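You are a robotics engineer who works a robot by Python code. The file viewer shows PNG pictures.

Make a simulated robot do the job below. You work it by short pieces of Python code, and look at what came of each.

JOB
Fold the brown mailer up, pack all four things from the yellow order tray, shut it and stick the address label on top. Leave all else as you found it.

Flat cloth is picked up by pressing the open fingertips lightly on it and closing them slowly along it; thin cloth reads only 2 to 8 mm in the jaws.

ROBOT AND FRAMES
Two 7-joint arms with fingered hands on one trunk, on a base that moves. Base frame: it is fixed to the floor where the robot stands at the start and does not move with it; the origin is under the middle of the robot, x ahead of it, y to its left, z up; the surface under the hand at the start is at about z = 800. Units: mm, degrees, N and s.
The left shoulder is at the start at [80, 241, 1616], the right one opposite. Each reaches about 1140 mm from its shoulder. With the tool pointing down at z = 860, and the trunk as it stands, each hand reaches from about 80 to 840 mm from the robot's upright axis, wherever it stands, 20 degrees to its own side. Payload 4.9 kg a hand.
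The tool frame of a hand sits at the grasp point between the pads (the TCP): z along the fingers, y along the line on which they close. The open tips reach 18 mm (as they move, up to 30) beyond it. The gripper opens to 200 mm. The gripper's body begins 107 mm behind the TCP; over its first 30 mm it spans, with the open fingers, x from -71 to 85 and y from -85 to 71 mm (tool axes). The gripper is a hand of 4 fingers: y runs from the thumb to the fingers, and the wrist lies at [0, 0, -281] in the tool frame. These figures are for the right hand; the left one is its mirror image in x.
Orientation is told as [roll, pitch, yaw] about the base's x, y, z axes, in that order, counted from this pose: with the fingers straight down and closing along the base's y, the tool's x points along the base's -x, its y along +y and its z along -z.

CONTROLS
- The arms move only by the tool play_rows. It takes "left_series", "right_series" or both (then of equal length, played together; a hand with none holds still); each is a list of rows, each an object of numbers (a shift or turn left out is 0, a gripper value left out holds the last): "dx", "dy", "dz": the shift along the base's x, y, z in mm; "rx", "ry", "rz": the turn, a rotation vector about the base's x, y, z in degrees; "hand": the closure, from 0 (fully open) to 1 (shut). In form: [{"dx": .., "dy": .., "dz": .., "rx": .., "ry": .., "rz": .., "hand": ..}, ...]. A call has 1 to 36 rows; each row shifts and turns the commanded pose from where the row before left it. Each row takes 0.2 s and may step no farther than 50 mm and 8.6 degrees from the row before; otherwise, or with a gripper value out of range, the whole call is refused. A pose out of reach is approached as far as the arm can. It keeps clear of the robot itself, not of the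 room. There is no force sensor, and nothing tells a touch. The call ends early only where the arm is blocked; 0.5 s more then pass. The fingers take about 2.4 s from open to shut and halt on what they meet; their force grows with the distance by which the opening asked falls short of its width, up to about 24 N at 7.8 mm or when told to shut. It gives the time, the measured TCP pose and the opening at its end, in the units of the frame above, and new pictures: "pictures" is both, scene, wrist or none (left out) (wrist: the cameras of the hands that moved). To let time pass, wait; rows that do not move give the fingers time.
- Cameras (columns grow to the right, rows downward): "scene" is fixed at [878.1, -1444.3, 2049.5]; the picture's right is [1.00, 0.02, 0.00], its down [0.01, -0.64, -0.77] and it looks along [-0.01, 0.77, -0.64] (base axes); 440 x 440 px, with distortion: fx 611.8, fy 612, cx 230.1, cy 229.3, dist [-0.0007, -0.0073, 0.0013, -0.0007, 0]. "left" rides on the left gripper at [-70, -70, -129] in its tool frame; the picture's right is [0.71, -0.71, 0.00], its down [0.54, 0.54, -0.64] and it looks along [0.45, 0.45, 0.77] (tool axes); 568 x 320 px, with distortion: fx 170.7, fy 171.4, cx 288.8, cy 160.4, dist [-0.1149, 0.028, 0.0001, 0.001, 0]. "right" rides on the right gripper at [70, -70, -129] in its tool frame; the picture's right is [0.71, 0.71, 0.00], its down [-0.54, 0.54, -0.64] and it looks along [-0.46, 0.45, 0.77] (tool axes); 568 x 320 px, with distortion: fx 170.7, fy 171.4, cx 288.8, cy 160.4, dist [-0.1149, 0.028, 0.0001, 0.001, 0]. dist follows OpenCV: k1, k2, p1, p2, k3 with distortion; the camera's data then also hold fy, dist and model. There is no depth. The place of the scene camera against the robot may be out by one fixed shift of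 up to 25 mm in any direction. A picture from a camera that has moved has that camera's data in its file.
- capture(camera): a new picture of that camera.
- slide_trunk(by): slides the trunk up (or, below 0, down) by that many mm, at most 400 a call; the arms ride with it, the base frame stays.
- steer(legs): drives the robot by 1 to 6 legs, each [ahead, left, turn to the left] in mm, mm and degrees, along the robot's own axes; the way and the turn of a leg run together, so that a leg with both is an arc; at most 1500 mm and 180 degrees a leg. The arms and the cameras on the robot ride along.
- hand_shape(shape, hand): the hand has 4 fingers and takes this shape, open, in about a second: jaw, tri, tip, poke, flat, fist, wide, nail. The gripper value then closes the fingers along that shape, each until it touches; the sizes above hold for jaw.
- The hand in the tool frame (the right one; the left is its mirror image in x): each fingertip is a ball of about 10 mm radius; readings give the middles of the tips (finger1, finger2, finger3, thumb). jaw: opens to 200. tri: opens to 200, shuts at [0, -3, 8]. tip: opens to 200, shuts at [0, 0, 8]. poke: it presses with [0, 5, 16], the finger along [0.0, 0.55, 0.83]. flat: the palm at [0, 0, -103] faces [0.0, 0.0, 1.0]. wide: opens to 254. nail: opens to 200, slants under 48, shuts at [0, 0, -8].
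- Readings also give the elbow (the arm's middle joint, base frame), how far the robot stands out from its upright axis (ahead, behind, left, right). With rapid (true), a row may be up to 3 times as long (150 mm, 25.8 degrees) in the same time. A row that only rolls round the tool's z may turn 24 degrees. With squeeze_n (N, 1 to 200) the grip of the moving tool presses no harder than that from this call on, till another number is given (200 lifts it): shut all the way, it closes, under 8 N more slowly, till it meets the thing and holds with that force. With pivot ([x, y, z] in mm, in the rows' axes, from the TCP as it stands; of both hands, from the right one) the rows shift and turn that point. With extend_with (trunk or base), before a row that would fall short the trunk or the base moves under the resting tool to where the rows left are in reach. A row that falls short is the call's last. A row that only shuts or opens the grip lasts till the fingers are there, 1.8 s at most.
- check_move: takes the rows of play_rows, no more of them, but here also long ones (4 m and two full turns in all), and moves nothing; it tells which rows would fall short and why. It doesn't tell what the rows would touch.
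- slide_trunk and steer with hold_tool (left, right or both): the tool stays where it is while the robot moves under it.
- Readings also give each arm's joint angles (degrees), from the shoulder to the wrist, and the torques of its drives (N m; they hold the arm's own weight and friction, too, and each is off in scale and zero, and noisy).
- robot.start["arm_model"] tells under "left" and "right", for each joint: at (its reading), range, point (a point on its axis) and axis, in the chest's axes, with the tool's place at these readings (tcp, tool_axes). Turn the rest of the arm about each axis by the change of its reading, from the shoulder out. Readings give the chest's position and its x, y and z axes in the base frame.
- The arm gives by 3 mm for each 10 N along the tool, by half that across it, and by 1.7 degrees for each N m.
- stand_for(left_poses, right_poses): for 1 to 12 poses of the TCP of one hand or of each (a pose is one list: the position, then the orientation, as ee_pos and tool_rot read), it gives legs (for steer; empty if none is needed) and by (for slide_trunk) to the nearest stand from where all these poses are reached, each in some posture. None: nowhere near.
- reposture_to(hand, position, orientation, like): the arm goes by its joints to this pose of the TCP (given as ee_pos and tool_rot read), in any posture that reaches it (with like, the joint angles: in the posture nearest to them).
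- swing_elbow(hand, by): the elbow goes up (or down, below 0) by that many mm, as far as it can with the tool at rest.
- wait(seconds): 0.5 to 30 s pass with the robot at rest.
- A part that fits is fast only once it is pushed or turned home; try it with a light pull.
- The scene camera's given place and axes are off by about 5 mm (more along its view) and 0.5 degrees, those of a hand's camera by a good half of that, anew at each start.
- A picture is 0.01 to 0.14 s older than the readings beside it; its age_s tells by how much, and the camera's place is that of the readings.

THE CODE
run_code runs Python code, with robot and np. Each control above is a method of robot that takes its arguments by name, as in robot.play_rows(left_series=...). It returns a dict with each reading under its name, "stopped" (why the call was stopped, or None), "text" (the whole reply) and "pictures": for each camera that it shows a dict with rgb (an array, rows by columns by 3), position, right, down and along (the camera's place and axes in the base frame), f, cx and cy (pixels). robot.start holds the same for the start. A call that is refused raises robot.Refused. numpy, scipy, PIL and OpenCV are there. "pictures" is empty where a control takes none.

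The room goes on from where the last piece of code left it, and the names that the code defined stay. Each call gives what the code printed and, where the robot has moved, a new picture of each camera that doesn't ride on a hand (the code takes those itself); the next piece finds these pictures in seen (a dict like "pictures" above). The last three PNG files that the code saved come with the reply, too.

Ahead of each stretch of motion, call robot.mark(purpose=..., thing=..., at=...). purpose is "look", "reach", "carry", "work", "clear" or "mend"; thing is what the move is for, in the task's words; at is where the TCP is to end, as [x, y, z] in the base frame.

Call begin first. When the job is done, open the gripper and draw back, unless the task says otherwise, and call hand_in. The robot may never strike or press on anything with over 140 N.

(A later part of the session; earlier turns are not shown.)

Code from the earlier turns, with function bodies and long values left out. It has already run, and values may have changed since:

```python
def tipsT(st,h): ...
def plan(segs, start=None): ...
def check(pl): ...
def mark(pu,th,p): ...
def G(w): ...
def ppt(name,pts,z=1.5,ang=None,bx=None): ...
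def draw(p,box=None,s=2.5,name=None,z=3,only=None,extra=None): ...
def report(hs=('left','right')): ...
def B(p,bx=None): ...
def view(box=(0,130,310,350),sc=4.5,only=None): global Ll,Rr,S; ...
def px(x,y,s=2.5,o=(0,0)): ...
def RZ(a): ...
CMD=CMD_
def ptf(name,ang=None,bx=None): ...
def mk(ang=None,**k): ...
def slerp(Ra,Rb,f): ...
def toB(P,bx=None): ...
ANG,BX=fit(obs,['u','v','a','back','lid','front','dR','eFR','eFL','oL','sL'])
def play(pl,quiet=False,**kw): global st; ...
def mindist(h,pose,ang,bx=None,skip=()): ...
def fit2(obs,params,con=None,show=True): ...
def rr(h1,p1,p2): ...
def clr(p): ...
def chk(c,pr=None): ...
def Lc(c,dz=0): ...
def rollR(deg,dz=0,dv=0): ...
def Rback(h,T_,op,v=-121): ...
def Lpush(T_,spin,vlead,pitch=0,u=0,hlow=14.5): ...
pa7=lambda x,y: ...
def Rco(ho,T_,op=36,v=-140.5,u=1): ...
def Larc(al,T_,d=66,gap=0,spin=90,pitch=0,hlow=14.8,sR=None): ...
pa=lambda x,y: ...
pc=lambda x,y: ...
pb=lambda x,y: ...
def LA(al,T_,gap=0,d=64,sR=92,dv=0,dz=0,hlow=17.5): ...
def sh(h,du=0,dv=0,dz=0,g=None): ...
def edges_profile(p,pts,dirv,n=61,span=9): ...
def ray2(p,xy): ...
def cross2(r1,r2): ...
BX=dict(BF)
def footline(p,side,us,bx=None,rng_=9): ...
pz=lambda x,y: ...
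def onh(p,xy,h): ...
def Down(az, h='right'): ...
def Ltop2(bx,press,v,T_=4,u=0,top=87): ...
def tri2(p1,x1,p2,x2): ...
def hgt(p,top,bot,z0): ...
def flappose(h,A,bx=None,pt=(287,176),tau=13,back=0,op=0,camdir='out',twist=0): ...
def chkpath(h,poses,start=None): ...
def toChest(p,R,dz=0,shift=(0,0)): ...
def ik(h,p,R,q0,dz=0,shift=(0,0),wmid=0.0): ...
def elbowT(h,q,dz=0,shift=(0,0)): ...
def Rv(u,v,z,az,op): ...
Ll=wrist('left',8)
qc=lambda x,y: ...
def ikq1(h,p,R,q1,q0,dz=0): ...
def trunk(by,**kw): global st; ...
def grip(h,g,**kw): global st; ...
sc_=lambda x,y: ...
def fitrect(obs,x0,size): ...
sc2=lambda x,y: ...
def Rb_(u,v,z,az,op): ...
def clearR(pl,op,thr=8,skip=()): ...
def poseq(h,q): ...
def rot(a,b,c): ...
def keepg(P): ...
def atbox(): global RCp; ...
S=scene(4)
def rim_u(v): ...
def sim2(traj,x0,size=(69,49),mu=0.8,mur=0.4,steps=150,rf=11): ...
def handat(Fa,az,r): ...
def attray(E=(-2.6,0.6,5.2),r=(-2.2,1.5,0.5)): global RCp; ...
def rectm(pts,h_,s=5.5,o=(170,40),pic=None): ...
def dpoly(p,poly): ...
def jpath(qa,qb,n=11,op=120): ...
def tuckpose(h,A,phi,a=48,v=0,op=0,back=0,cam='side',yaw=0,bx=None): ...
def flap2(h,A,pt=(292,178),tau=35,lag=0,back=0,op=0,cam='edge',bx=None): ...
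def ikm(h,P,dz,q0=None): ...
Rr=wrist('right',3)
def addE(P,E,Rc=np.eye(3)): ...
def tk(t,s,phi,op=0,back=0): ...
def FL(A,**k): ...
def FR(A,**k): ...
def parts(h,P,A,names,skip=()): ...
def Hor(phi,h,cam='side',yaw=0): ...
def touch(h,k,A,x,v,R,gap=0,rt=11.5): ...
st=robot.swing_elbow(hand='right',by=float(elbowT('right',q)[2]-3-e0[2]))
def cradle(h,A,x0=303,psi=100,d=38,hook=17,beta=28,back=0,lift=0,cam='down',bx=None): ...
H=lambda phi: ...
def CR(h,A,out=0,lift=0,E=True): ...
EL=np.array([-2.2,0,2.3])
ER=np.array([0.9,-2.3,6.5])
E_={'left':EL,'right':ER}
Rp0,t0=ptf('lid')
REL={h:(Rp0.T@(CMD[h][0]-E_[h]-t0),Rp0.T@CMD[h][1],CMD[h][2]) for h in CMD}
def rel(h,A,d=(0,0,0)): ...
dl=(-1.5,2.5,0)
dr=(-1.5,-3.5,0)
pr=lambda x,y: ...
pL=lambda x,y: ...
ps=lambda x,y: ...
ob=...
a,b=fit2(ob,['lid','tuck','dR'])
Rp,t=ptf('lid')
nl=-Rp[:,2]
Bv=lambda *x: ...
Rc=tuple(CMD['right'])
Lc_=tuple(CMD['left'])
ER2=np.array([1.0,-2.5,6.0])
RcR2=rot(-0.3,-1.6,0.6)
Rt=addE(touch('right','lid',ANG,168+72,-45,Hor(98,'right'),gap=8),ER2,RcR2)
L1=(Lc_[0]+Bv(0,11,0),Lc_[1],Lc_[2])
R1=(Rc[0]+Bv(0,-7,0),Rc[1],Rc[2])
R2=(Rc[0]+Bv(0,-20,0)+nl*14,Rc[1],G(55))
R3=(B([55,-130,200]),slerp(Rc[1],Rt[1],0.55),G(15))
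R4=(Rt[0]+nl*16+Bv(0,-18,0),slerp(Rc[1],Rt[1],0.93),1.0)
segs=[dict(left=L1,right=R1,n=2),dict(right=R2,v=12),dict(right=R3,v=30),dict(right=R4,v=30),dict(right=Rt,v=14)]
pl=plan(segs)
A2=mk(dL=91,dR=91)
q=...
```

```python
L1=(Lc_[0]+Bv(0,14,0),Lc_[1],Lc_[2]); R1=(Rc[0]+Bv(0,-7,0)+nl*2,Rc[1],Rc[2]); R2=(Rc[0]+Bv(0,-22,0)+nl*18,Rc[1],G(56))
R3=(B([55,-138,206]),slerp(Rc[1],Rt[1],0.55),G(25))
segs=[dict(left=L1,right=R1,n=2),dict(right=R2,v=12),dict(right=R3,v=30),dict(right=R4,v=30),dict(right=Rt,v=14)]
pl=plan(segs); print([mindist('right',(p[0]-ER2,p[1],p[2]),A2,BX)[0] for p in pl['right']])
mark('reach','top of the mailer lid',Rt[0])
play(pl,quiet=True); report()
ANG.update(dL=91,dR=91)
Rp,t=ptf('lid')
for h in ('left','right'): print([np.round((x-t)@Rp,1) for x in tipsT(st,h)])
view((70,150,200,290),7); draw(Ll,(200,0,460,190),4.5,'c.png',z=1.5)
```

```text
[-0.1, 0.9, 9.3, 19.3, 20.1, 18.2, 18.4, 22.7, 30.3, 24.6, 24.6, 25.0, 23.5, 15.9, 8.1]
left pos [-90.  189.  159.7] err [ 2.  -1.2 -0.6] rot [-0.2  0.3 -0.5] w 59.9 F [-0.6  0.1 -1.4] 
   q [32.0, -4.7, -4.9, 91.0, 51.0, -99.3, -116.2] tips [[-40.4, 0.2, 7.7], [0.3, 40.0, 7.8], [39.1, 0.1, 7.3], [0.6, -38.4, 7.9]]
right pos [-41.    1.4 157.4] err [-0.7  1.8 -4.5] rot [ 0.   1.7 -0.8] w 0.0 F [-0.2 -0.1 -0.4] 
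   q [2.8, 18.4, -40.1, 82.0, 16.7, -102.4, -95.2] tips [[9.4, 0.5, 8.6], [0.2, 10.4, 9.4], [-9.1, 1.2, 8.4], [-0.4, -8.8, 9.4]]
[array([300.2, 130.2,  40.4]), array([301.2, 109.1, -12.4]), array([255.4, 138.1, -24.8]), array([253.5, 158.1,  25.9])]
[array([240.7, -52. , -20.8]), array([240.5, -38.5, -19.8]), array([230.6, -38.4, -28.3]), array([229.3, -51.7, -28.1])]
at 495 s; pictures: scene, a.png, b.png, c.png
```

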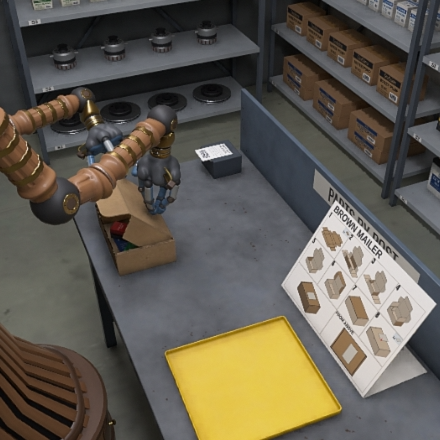

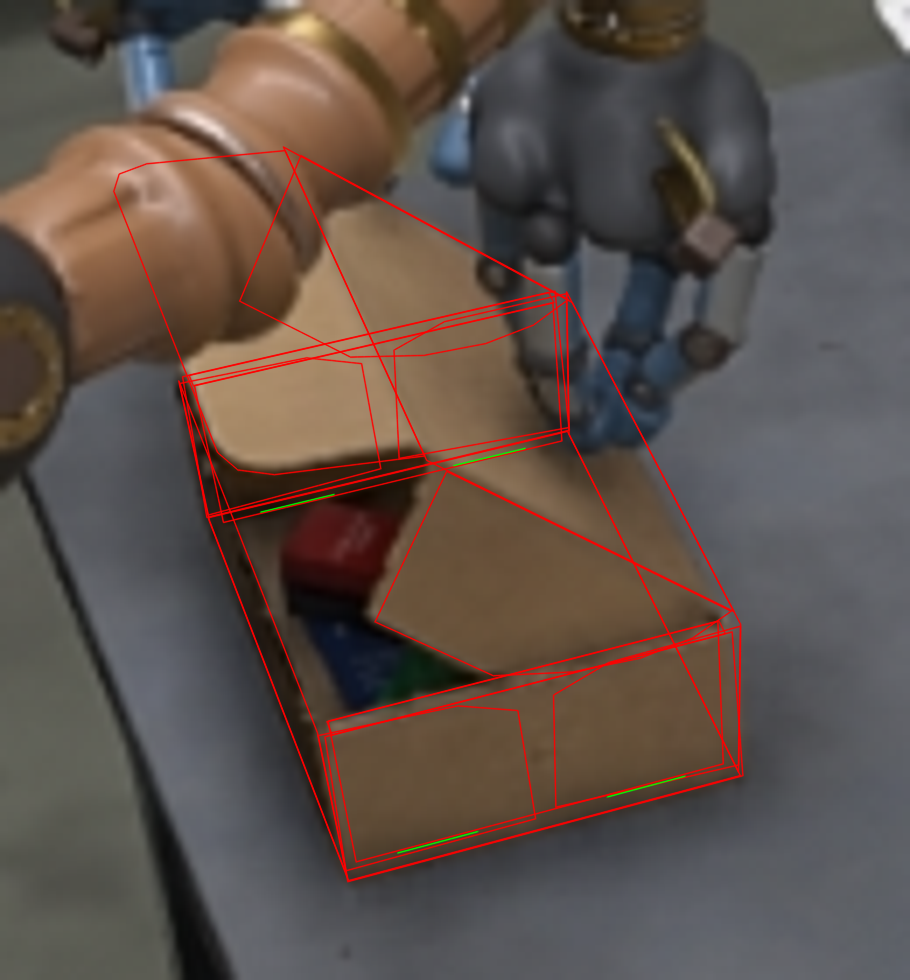

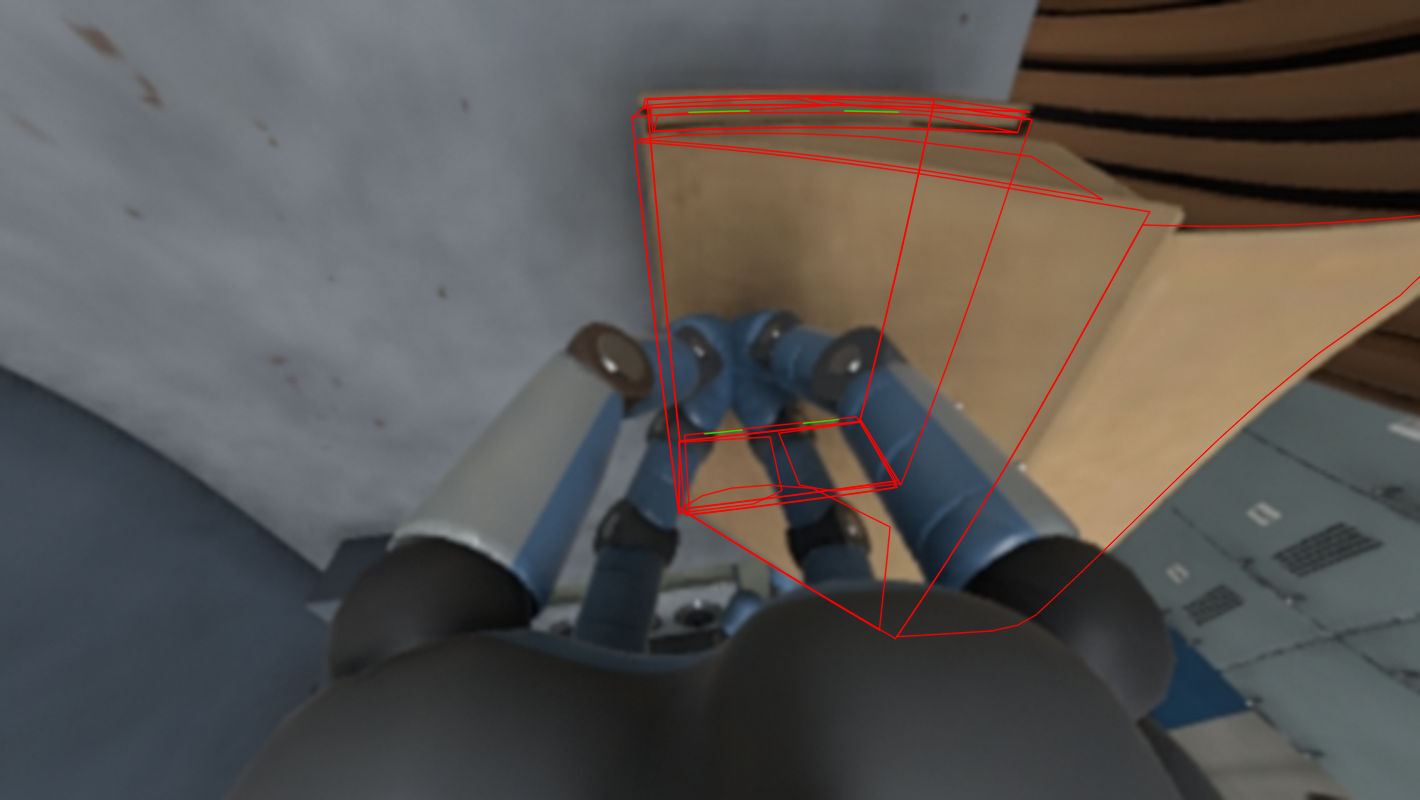

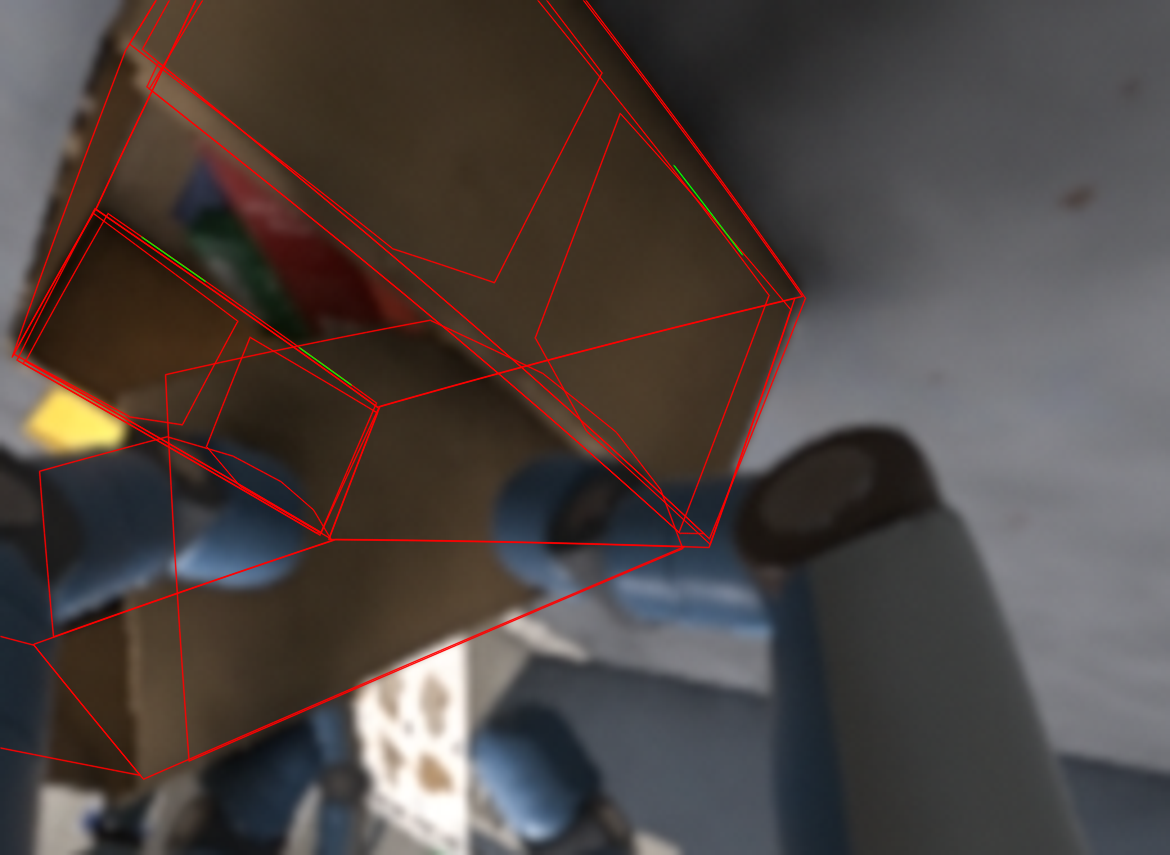

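```python
ps=lambda x,y: px(x,y,7,(70,150))
ob=[(Rr,'lid',[(168,-119)],px(650,143)),(Rr,'lid',[(336,-119)],px(1183,213)),(Rr,'dR',[(305,-194)],px(1055,146)),(S,'dR',[(305,-194)],ps(368,614)),(S,'lid',[(336,-119)],ps(425,458)),(S,'tuck',[(409,-110)],ps(228,455)),(Ll,'lid',[(336,119)],px(122,793,4.5,(200,0))),(S,'lid',[(168,-119)],ps(718,612))]
a,b=fit2(ob,['back','lid','tuck','dR']); ANG.update(a)
Rp,t=ptf('lid'); nl=-Rp[:,2]
for h in ('left','right'): print([np.round((x-t)@Rp,1) for x in tipsT(st,h)])
Lc_=tuple(CMD['left']); EL2=np.array([-1.2,1.1,1.5])
Lt=addE(touch('left','tuck',ANG,336+60,45,Hor(78,'left','down'),gap=12),EL2)
La=(Lc_[0]+Bv(0,16,0)+nl*16,Lc_[1],G(58)); Lb=(B([-15,155,225]),slerp(Lc_[1],Lt[1],0.4),G(25)); Lcc=(B([-70,85,252]),slerp(Lc_[1],Lt[1],0.85),1.0)
gapR=-max(((x-t)@Rp)[2] for x in tipsT(st,'right'))-11.3; print(gapR)
Rg=(CMD['right'][0]-nl*gapR,CMD['right'][1],1.0)
segs=[dict(right=Rg,n=2),dict(left=La,v=12),dict(left=Lb,v=30),dict(left=Lcc,v=32),dict(left=Lt,v=22)]
pl=plan(segs); q=np.array(st['left_joint angles'])
for i,p in enumerate(pl['left']):
    q,e=ik('left',p[0],p[1],q); print(i,np.round(toB(p[0])),mindist('left',p,ANG,BX),rr(0,p,Rg)[0],np.round(q),round(e))
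check(pl)
```

```text
{'back': 90.7, 'lid': 43.2, 'tuck': 35.5, 'dR': 87.8} res [-0.9  0.2  0.   0.4 -1.  -0.9  0.1  0.5 -0.1 -0.6  0.7  0.7  1.   0.3  0.7 -0.  -0.1 -0.1 -0.   0.   0.1 -0.3  0.1  0.1]
[array([294. , 130.2,  40.2]), array([296.8, 109.1, -12.5]), array([251.4, 138.1, -26.4]), array([247.8, 158.1,  24.1])]
[array([236.6, -52. , -23. ]), array([236.4, -38.5, -22. ]), array([226.7, -38.4, -30.9]), array([225.5, -51.7, -30.7])]
10.73763082369511
0 [  6. 141. 160.] (-0.2, 'f1tip', 'dL') 92.1 [  32.   -5.   -5.   91.   51.  -99. -116.] 0
1 [  6. 141. 160.] (-0.2, 'f1tip', 'dL') 92.1 [  32.   -5.   -5.   91.   51.  -99. -116.] 0
2 [ 11. 149. 166.] (7.7, 'f1tip', 'dL') 99.2 [  32.   -4.   -5.   91.   51. -100. -116.] 0
3 [ 17. 157. 171.] (15.6, 'f1tip', 'dL') 106.9 [  33.   -3.   -4.   90.   51. -101. -115.] 0
4 [  9. 157. 185.] (13.5, 'f1tip', 'dL') 107.4 [  32.   -6.   -5.   98.   48.  -99. -109.] 0
5 [  1. 156. 198.] (12.0, 'f1tip', 'dL') 109.4 [  32.   -9.   -5.  105.   44.  -98. -103.] 0
6 [ -7. 156. 212.] (12.2, 'f1tip', 'dL') 112.6 [ 32. -12.  -6. 111.  39. -98. -96.] 0
7 [-15. 155. 225.] (15.7, 'f1tip', 'lid') 110.1 [ 31. -14.  -8. 117.  34. -97. -90.] 0
8 [-29. 137. 232.] (6.9, 'f1tip', 'tuck') 94.0 [ 30. -18. -11. 122.  26. -95. -82.] 0
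9 [-42. 120. 238.] (8.6, 'f1tip', 'tuck') 80.8 [ 28. -21. -15. 127.  17. -94. -74.] 0
10 [-56. 103. 245.] (11.1, 'thtip', 'tuck') 71.3 [ 26. -23. -19. 130.   8. -94. -65.] 0
11 [-70.  85. 252.] (15.9, 'thtip', 'tuck') 64.5 [ 25. -24. -25. 132.  -2. -95. -57.] 0
12 [-76.  66. 252.] (14.9, 'thtip', 'tuck') 55.4 [ 24. -24. -30. 131.  -8. -96. -50.] 0
13 [-82.  46. 251.] (14.0, 'f1tip', 'tuck') 50.1 [ 23. -24. -35. 130. -15. -98. -42.] 0
left 14 rows: every row is in reach
left fingertips at the last pose, as now bent (base frame): [[480.0, -26.0, 1036.0], [531.0, -5.0, 1048.0], [510.0, 47.0, 1048.0], [460.0, 26.0, 1036.0]]
right 14 rows: every row is in reach
right fingertips at the last pose, as now bent (base frame): [[649.0, -30.0, 941.0], [644.0, -18.0, 941.0], [656.0, -13.0, 939.0], [662.0, -26.0, 939.0]]
at 495 s; pictures: scene
```

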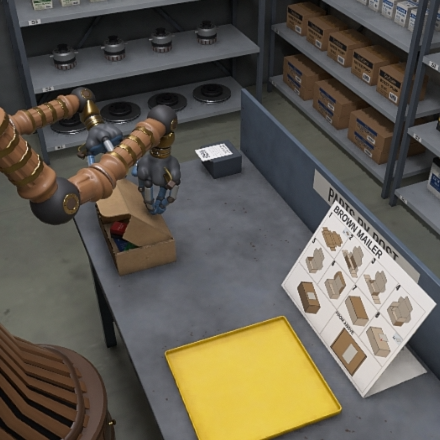

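```python
Rg=(CMD['right'][0]-nl*9.7,CMD['right'][1],1.0)
La=(Lc_[0]+Bv(0,20,0)+nl*16,Lc_[1],G(58)); Lb=(B([-10,165,240]),slerp(Lc_[1],Lt[1],0.4),G(25)); Lcc=(B([-65,88,266]),slerp(Lc_[1],Lt[1],0.85),1.0)
segs=[dict(right=Rg,n=2),dict(left=La,v=13),dict(left=Lb,v=30),dict(left=Lcc,v=32),dict(left=Lt,v=22)]
pl=plan(segs); print([mindist('left',p,ANG,BX)[0] for p in pl['left']])
mark('reach','tuck of the mailer lid',Lt[0])
play(pl,quiet=True); report()
for h,k in (('left','tuck'),('right','lid')):
    Rp,t=ptf(k); print([np.round((x-t)@Rp,1) for x in tipsT(st,h)])
view((70,150,200,290),7)
```

```text
[-0.2, -0.2, 8.5, 18.6, 19.0, 18.9, 23.2, 31.9, 24.3, 23.8, 26.0, 30.5, 25.0, 19.5, 14.0]
left pos [-182.1   97.   249.8] err [ 0.8 -1.1 -1.6] rot [-0.1  0.2 -0.3] w 0.0 F [-0.1  0.2 -0.2] 
   q [8.5, -21.1, -24.7, 130.4, -11.1, -99.0, -36.0] tips [[-10.0, 1.4, 8.5], [0.2, 11.0, 9.0], [10.0, 1.7, 9.4], [-0.2, -8.4, 9.1]]
right pos [-48.4   1.5 149.7] err [-1.1  1.7 -5.5] rot [ 0.   1.7 -0.8] w 0.0 F [-1.3 -0.4 -1.8] 
   q [2.9, 17.6, -40.3, 82.1, 16.2, -101.8, -95.2] tips [[9.2, -0.3, 8.9], [0.2, 10.4, 9.4], [-8.5, 0.3, 9.0], [-0.4, -8.8, 9.4]]
[array([395.6,  36.9, -23.7]), array([382.4,  37.2, -28.6]), array([381.9,  50.7, -28.3]), array([395.3,  50.7, -23.2])]
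[array([235.5, -52.6, -12.5]), array([236. , -38.6, -11.3]), array([225.8, -39.7, -19.8]), array([225.1, -51.9, -20. ])]
at 499 s; pictures: scene, a.png, b.png, c.png
```

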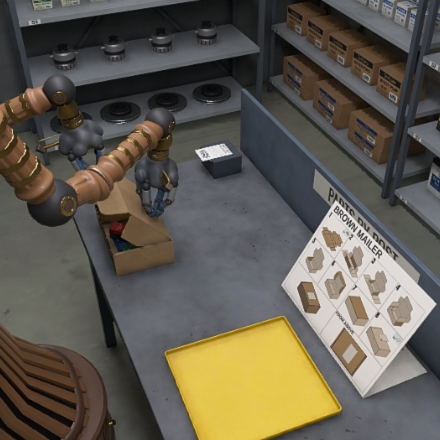

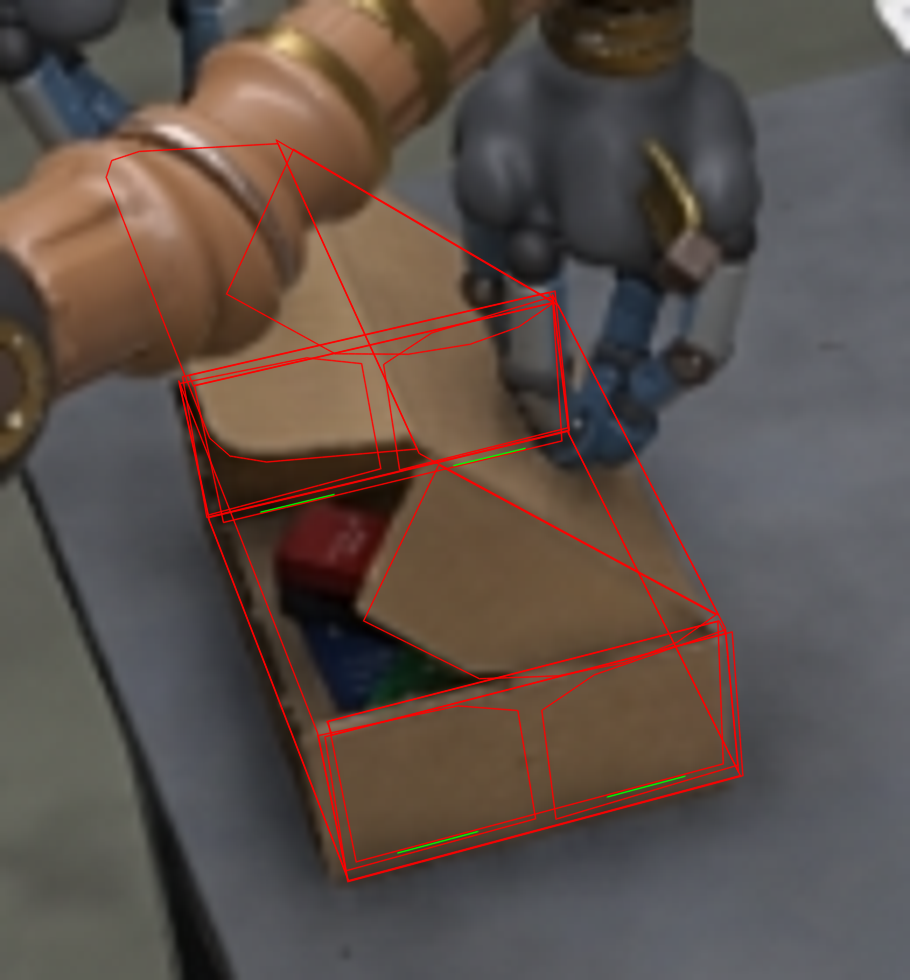

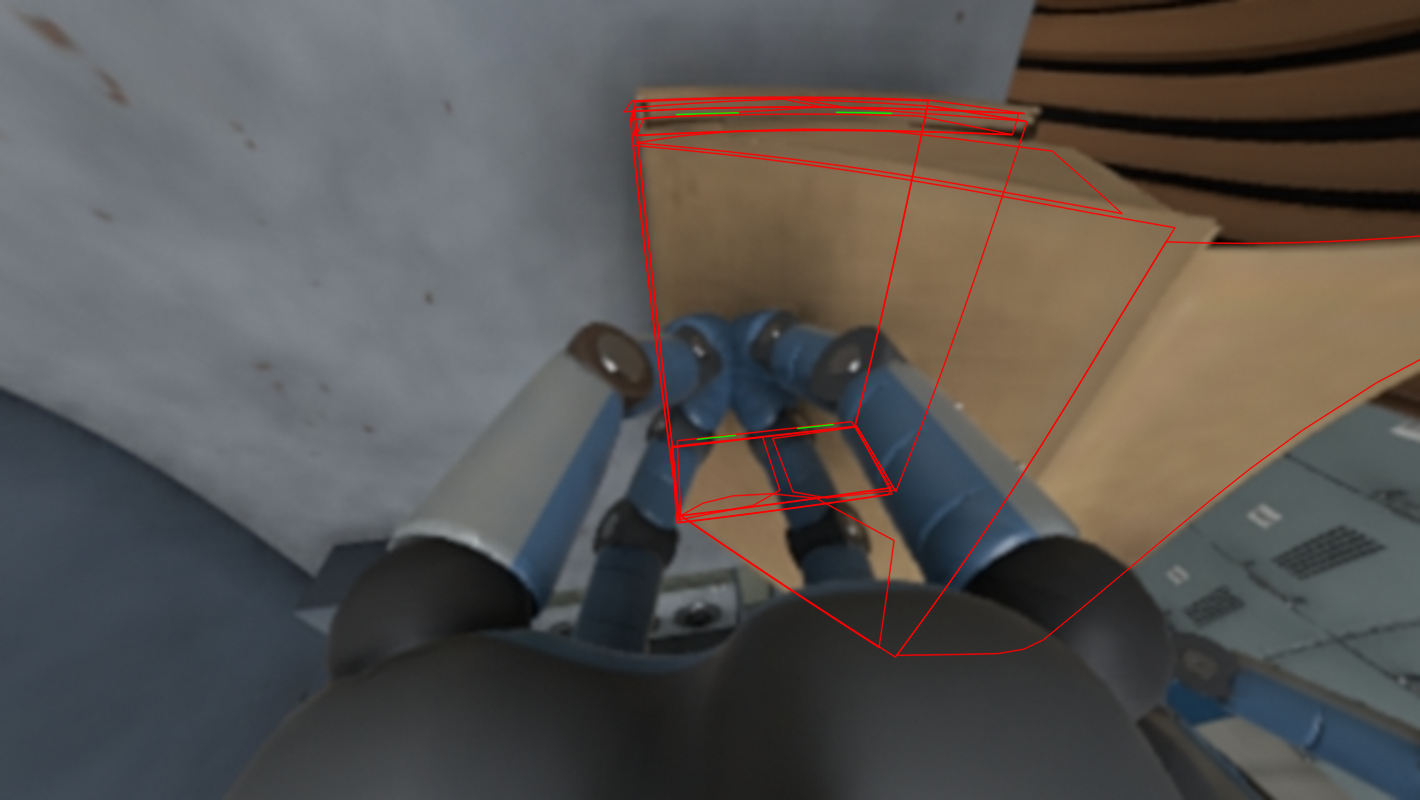

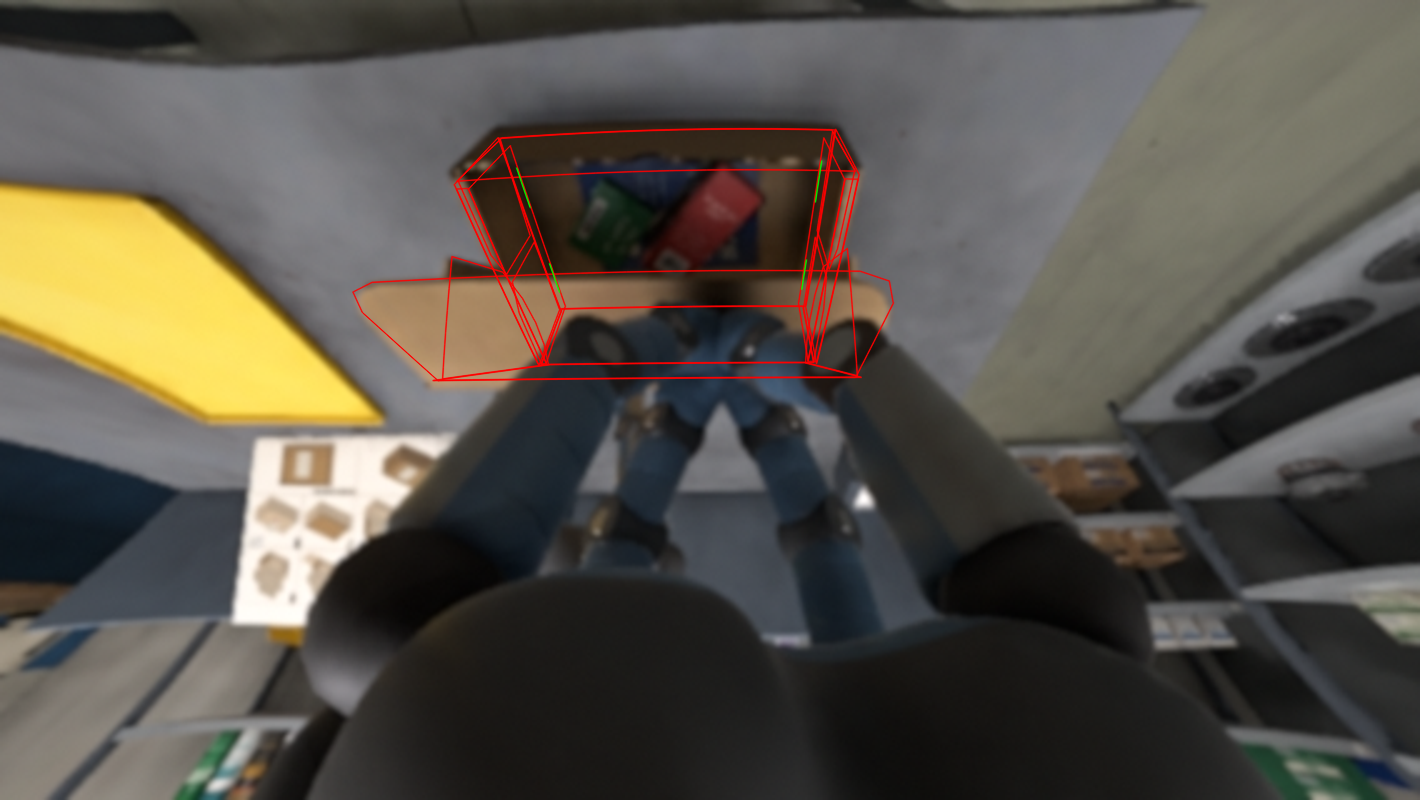

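```python
ps=lambda x,y: px(x,y,7,(70,150))
ob=[(S,'oR',[(87,-131)],ps(733,778)),(S,'oR',[(-87,-131)],ps(331,882)),(Ll,'oR',[(-87,-131)],px(497,126)),(Ll,'oL',[(-87,131)],px(836,120)),(Ll,'oR',[(-87,-212.5)],px(452,172)),(Ll,'oL',[(-87,212.5)],px(860,165)),(Rr,'oR',[(-87,-212.5)],px(1040,106)),(Rr,'oR',[(87,-212.5)],px(640,92))]
a,b=fit2(ob,['u','v','a']); BX.update(b)
ob=[(Rr,'lid',[(168,-119)],px(642,145)),(Rr,'lid',[(336,-119)],px(1216,228)),(S,'lid',[(336,-119)],ps(415,447)),(S,'tuck',[(409,-110)],ps(222,445)),(Ll,'tuck',[(414,-97),(414,97)],px(500,281)),(Ll,'tuck',[(414,-97),(414,97)],px(800,279)),(Ll,'lid',[(336,-119)],px(430,384)),(S,'lid',[(168,-119)],ps(708,614)),(Ll,'front',[(-168.5,-128),(-168.5,128)],px(580,162)),(Ll,'front',[(-168.5,-128),(-168.5,128)],px(790,161))]
a,b=fit2(ob,['back','lid','tuck','front']); ANG.update(a)
for h,k in (('left','tuck'),('right','lid')):
    Rp,t=ptf(k); print([np.round((x-t)@Rp,1) for x in tipsT(st,h)])
print('crease',toB(ppt('lid',[(336,0)])[0]),'front top',toB(ppt('front',[(-168.5,0)])[0]))
draw(Ll,(130,30,380,170),5,'c.png',z=1.5); draw(Rr,name='b.png',z=1.5)
```

```text
{'u': -108.2, 'v': 46.8, 'a': -2.9} res [-0.7  0.8  0.6 -0.7  0.3  0.2 -1.5 -0.  -0.4 -0.5 -1.  -0.4 -1.6  0.  -0.6 -0.7 -0.9 -0.6  0.7  0.1 -0.6  1.9  0.4  0.1]
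{'back': 89.7, 'lid': 41.8, 'tuck': 39.3, 'front': 87.6} res [-3.7  1.9  0.1 -0.9 -2.   0.6  0.1 -0.2 -0.3 -0.9 -0.2 -0.5 -0.  -0.2 -1.4 -0.5 -1.1 -1.2  0.5  0.2  0.  -0. ]
[array([396.1,  38.3, -19.9]), array([382.8,  38.9, -24.4]), array([382.5,  52.4, -24.1]), array([396. ,  52.2, -19.2])]
[array([232.8, -49.1, -13.1]), array([233.5, -35.2, -11.8]), array([223.6, -36.1, -20.8]), array([222.8, -48.2, -21.1])]
crease [-24.7  -0.  209.5] front top [-89.9   0.   83.4]
at 499 s; pictures: c.png, b.png
```

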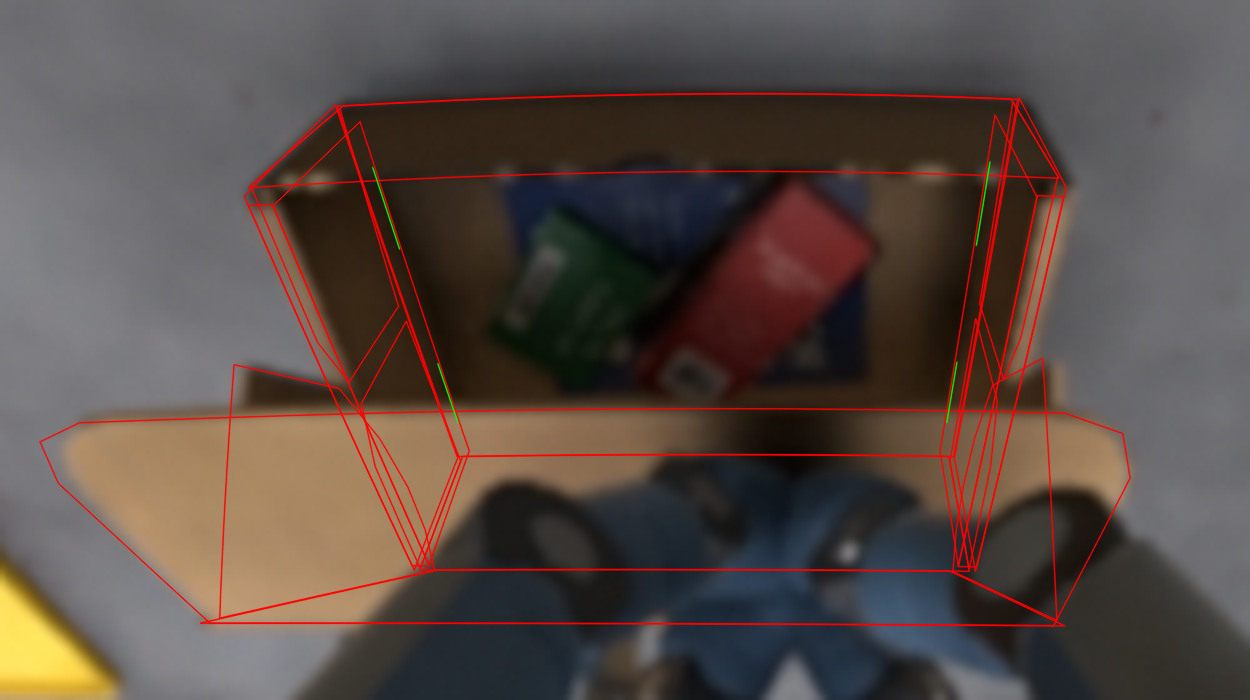

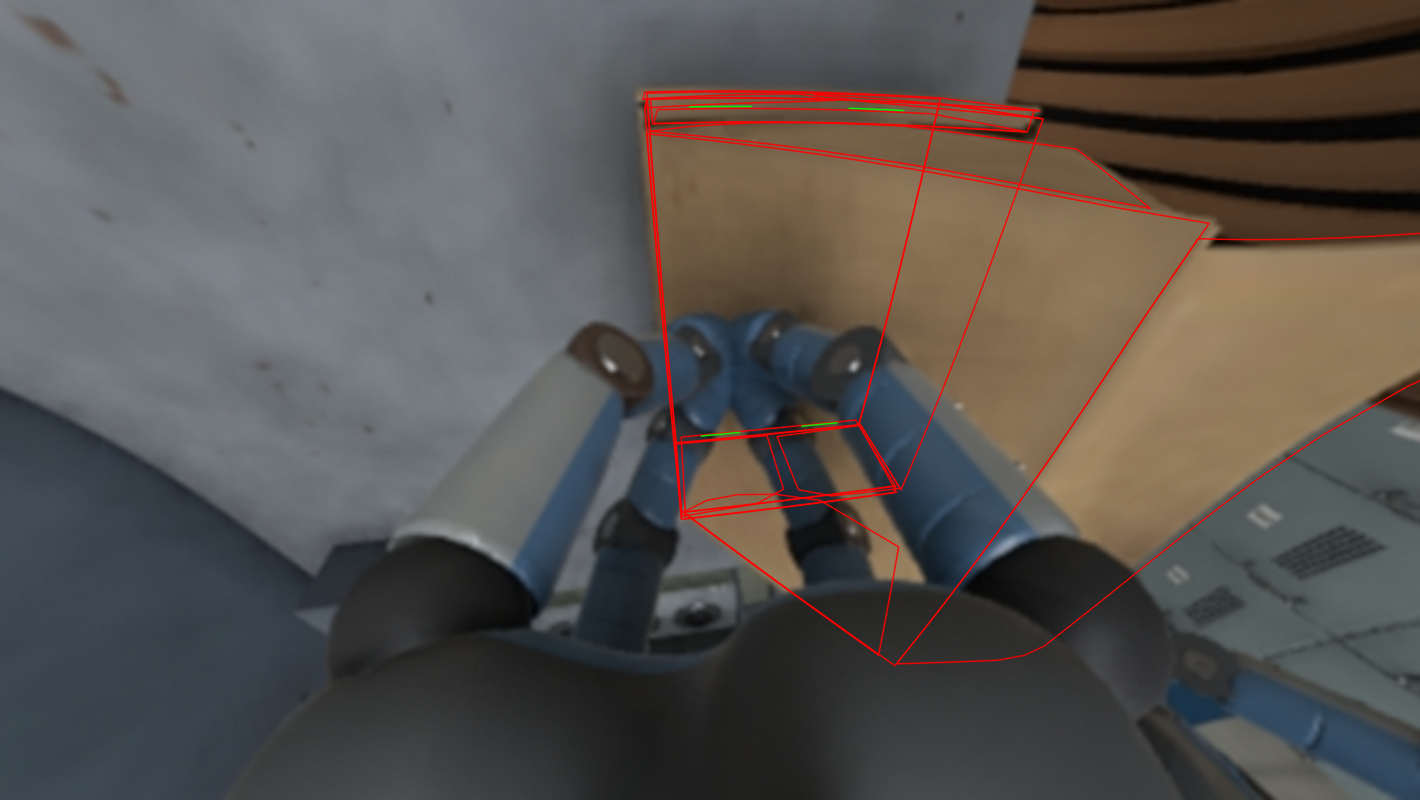

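```python
def touch2(h,k,A,x,v,R,gap=0,rt=11.3):
    Rp,t=ptf(k,A,BX); n=-Rp[:,2]; tips=np.array([[10,0,8.8],[-10,0,8.8],[0,10,8.8],[0,-10,8.8]])@R.T
    c=tips.mean(0); d=((tips-c)@n).min()
    return (Rp@np.array([x,v,0.])+t+n*(rt+gap-d)-c,R,1.0)
EL2=np.array([-0.8,1.1,1.2])
TS=[(39,78,55),(52,72,54),(66,64,53),(80,55,52),(93,47,51),(106,42,50)]
segs=[dict(left=addE(touch2('left','tuck',mk(tuck=t),336+a,42,Hor(p,'left','down')),EL2),v=9,w=5) for t,p,a in TS]
pl=plan(segs); print(len(pl['left']),[rr(0,s['left'],CMD['right'])[0] for s in segs],[mindist('left',s['left'],mk(tuck=x[0]),BX,skip=['tuck']) for s,x in zip(segs,TS)])
t=chkpath('left',[s['left'] for s in segs]); print(t)
if 'every' in t:
    mark('work','tuck of the mailer lid',segs[-1]['left'][0])
    play(pl,quiet=True); report()
    ANG['tuck']=106
    for h,k in (('left','tuck'),('right','lid')):
        Rp,t=ptf(k); print([np.round((x-t)@Rp,1) for x in tipsT(st,h)])
    view((70,150,200,290),7)
```

```text
12 [49.7, 58.7, 68.5, 70.0, 66.9, 62.3] [(41.2, 'f3tip', 'lid'), (38.6, 'f2tip', 'lid'), (35.4, 'f22', 'lid'), (32.1, 'f22', 'lid'), (28.8, 'f22', 'lid'), (24.6, 'f31', 'lid')]
every row is in reach
left 
left pos [-177.8   92.4  181.7] err [-1.1 -0.9 -0.2] rot [-0.3 -0.3 -0.6] w 0.0 F [ 4.8 -1.  -3.9] 
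   q [-0.1, -40.5, -16.0, 119.2, -25.4, -33.2, -24.7] tips [[-10.0, 1.4, 8.5], [0.2, 11.0, 9.0], [10.0, 1.7, 9.4], [-0.2, -8.4, 9.1]]
right pos [-48.2   1.6 149.8] err [-0.9  1.8 -5.4] rot [ 0.   1.7 -0.8] w 0.0 F [-0.8  0.6 -2.8] 
   q [2.9, 17.7, -40.3, 81.9, 16.3, -101.8, -95.2] tips [[9.2, -0.3, 8.9], [0.2, 10.4, 9.4], [-8.5, 0.3, 9.0], [-0.4, -8.8, 9.4]]
[array([392.2,  33.9, -16. ]), array([378.4,  34.3, -13.2]), array([378.1,  47.8, -12.6]), array([392.2,  47.8, -15.2])]
[array([232.8, -49. , -13.3]), array([233.5, -35.1, -12. ]), array([223.6, -35.9, -20.9]), array([222.8, -48.1, -21.2])]
at 502 s; pictures: scene, a.png, b.png, c.png
```

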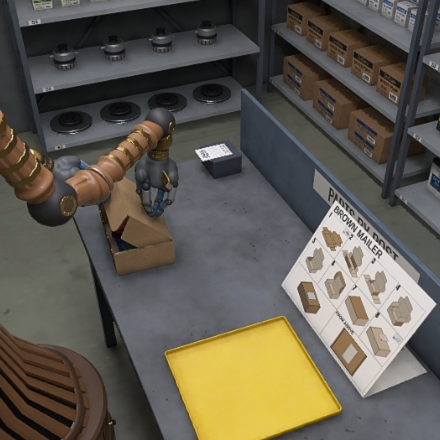

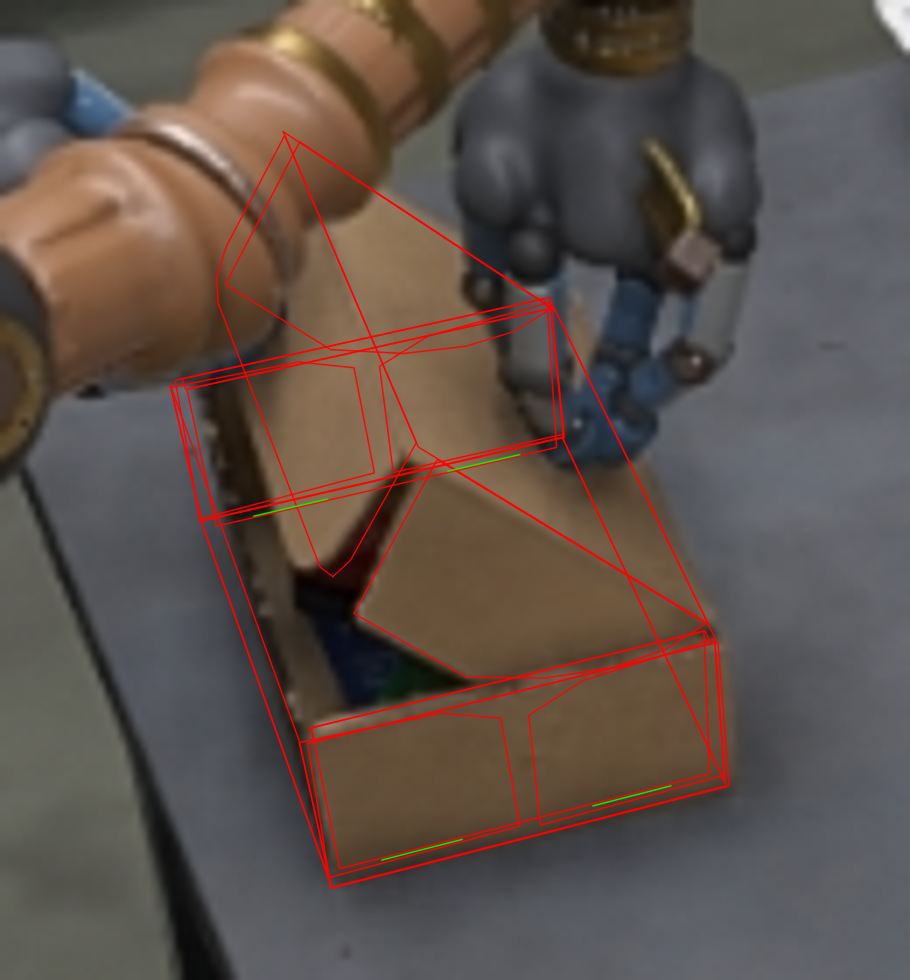

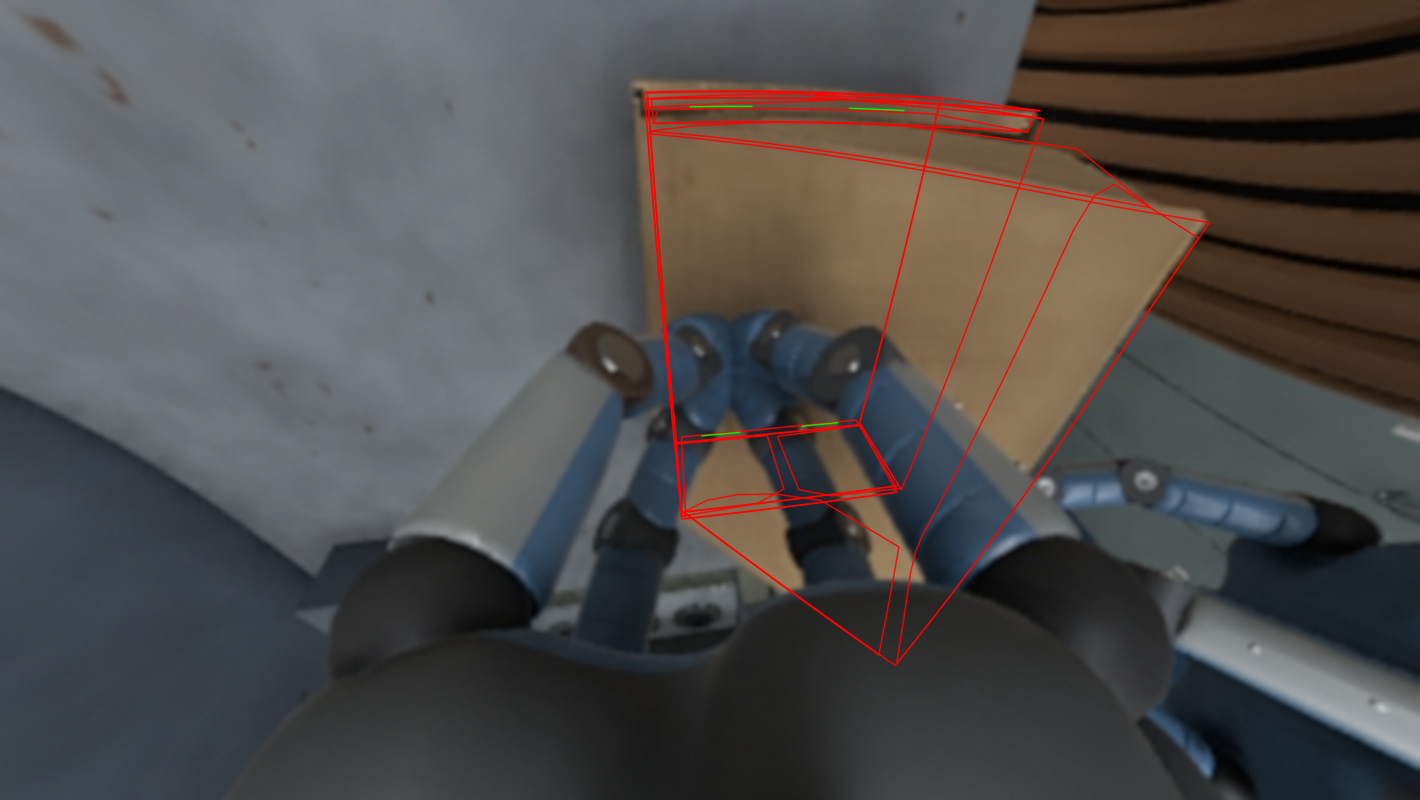

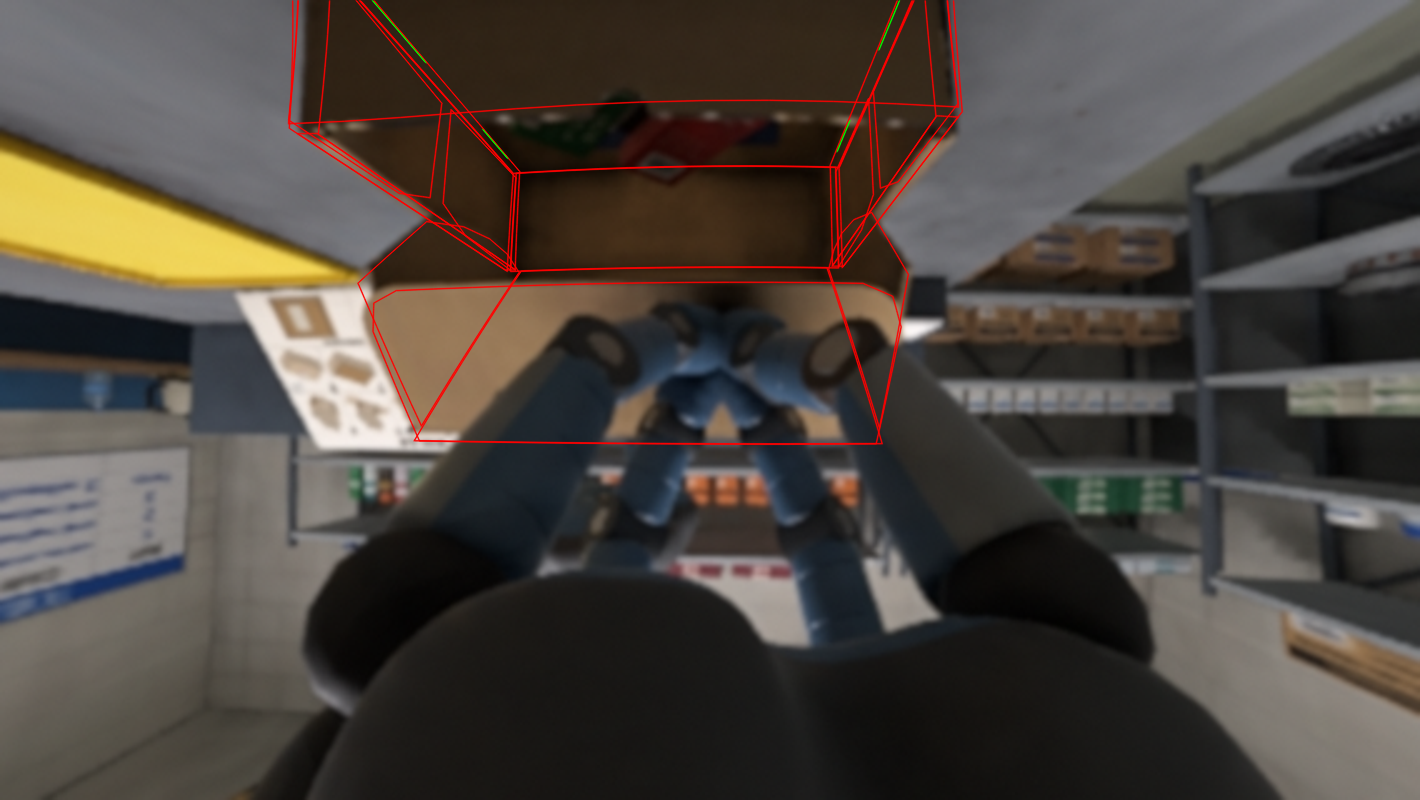

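```python
ob=[(S,'oR',[(87,-131)],ps(742,790)),(S,'oR',[(-87,-131)],ps(337,886)),(Ll,'oR',[(-87,-212.5)],px(300,130)),(Ll,'oL',[(-87,212.5)],px(958,128)),(Rr,'oR',[(-87,-212.5)],px(1034,108)),(Rr,'oR',[(87,-212.5)],px(634,84)),(Ll,'base',[(85,-121)],px(518,175)),(Ll,'base',[(85,121)],px(830,170))]
a,b=fit2(ob,['u','v','a']); BX.update(b)
ob=[(Rr,'lid',[(336,-119)],px(1202,213)),(S,'lid',[(336,-119)],ps(412,455)),(S,'tuck',[(409,-110)],ps(300,568)),(Ll,'tuck',[(414,-97),(414,97)],px(450,286)),(Ll,'tuck',[(414,-97),(414,97)],px(820,283)),(Ll,'lid',[(336,-119)],px(421,432)),(S,'lid',[(168,-119)],ps(718,625)),(S,'dR',[(305,-194)],ps(355,615))]
a,b=fit2(ob,['back','lid','tuck']); ANG.update(a)
for h,k in (('left','tuck'),('right','lid')):
    Rp,t=ptf(k); print([np.round((x-t)@Rp,1) for x in tipsT(st,h)])
print('crease',toB(ppt('lid',[(336,0)])[0]),'tip',toB(ppt('tuck',[(414,0)])[0]))
draw(S,(85,175,195,285),9,'a.png',z=1.5)
```

```text
{'u': -102.7, 'v': 45.7, 'a': -4.1} res [ 0.6  0.4  0.6  0.3  0.   0.1 -0.6 -0.3 -0.3 -1.2  0.7 -1.2  0.8  0.2 -0.7  1.8  0.1  0.1  0.8  0.4  0.9 -1.6 -0.3 -2.9]
{'back': 89.9, 'lid': 43.3, 'tuck': 96.1} res [ 0.3 -0.7 -0.8  0.  -0.2 -0.3 -1.2 -0.3 -0.7 -0.5 -0.5 -0.1 -0.3 -2.9  0.1  0.3  0.3 -0.7  0.1 -0. ]
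[array([392.6,  33.1, -11.7]), array([378.6,  33.7, -11. ]), array([378.4,  47.2, -10.6]), array([392.7,  47. , -11.2])]
[array([235.1, -47.1, -12.4]), array([236. , -33.2, -10.9]), array([225.9, -33.8, -19.5]), array([224.8, -45.9, -20. ])]
crease [-29.   -0.  205.9] tip [-79.8  -0.  146.7]
at 502 s; pictures: a.png
```

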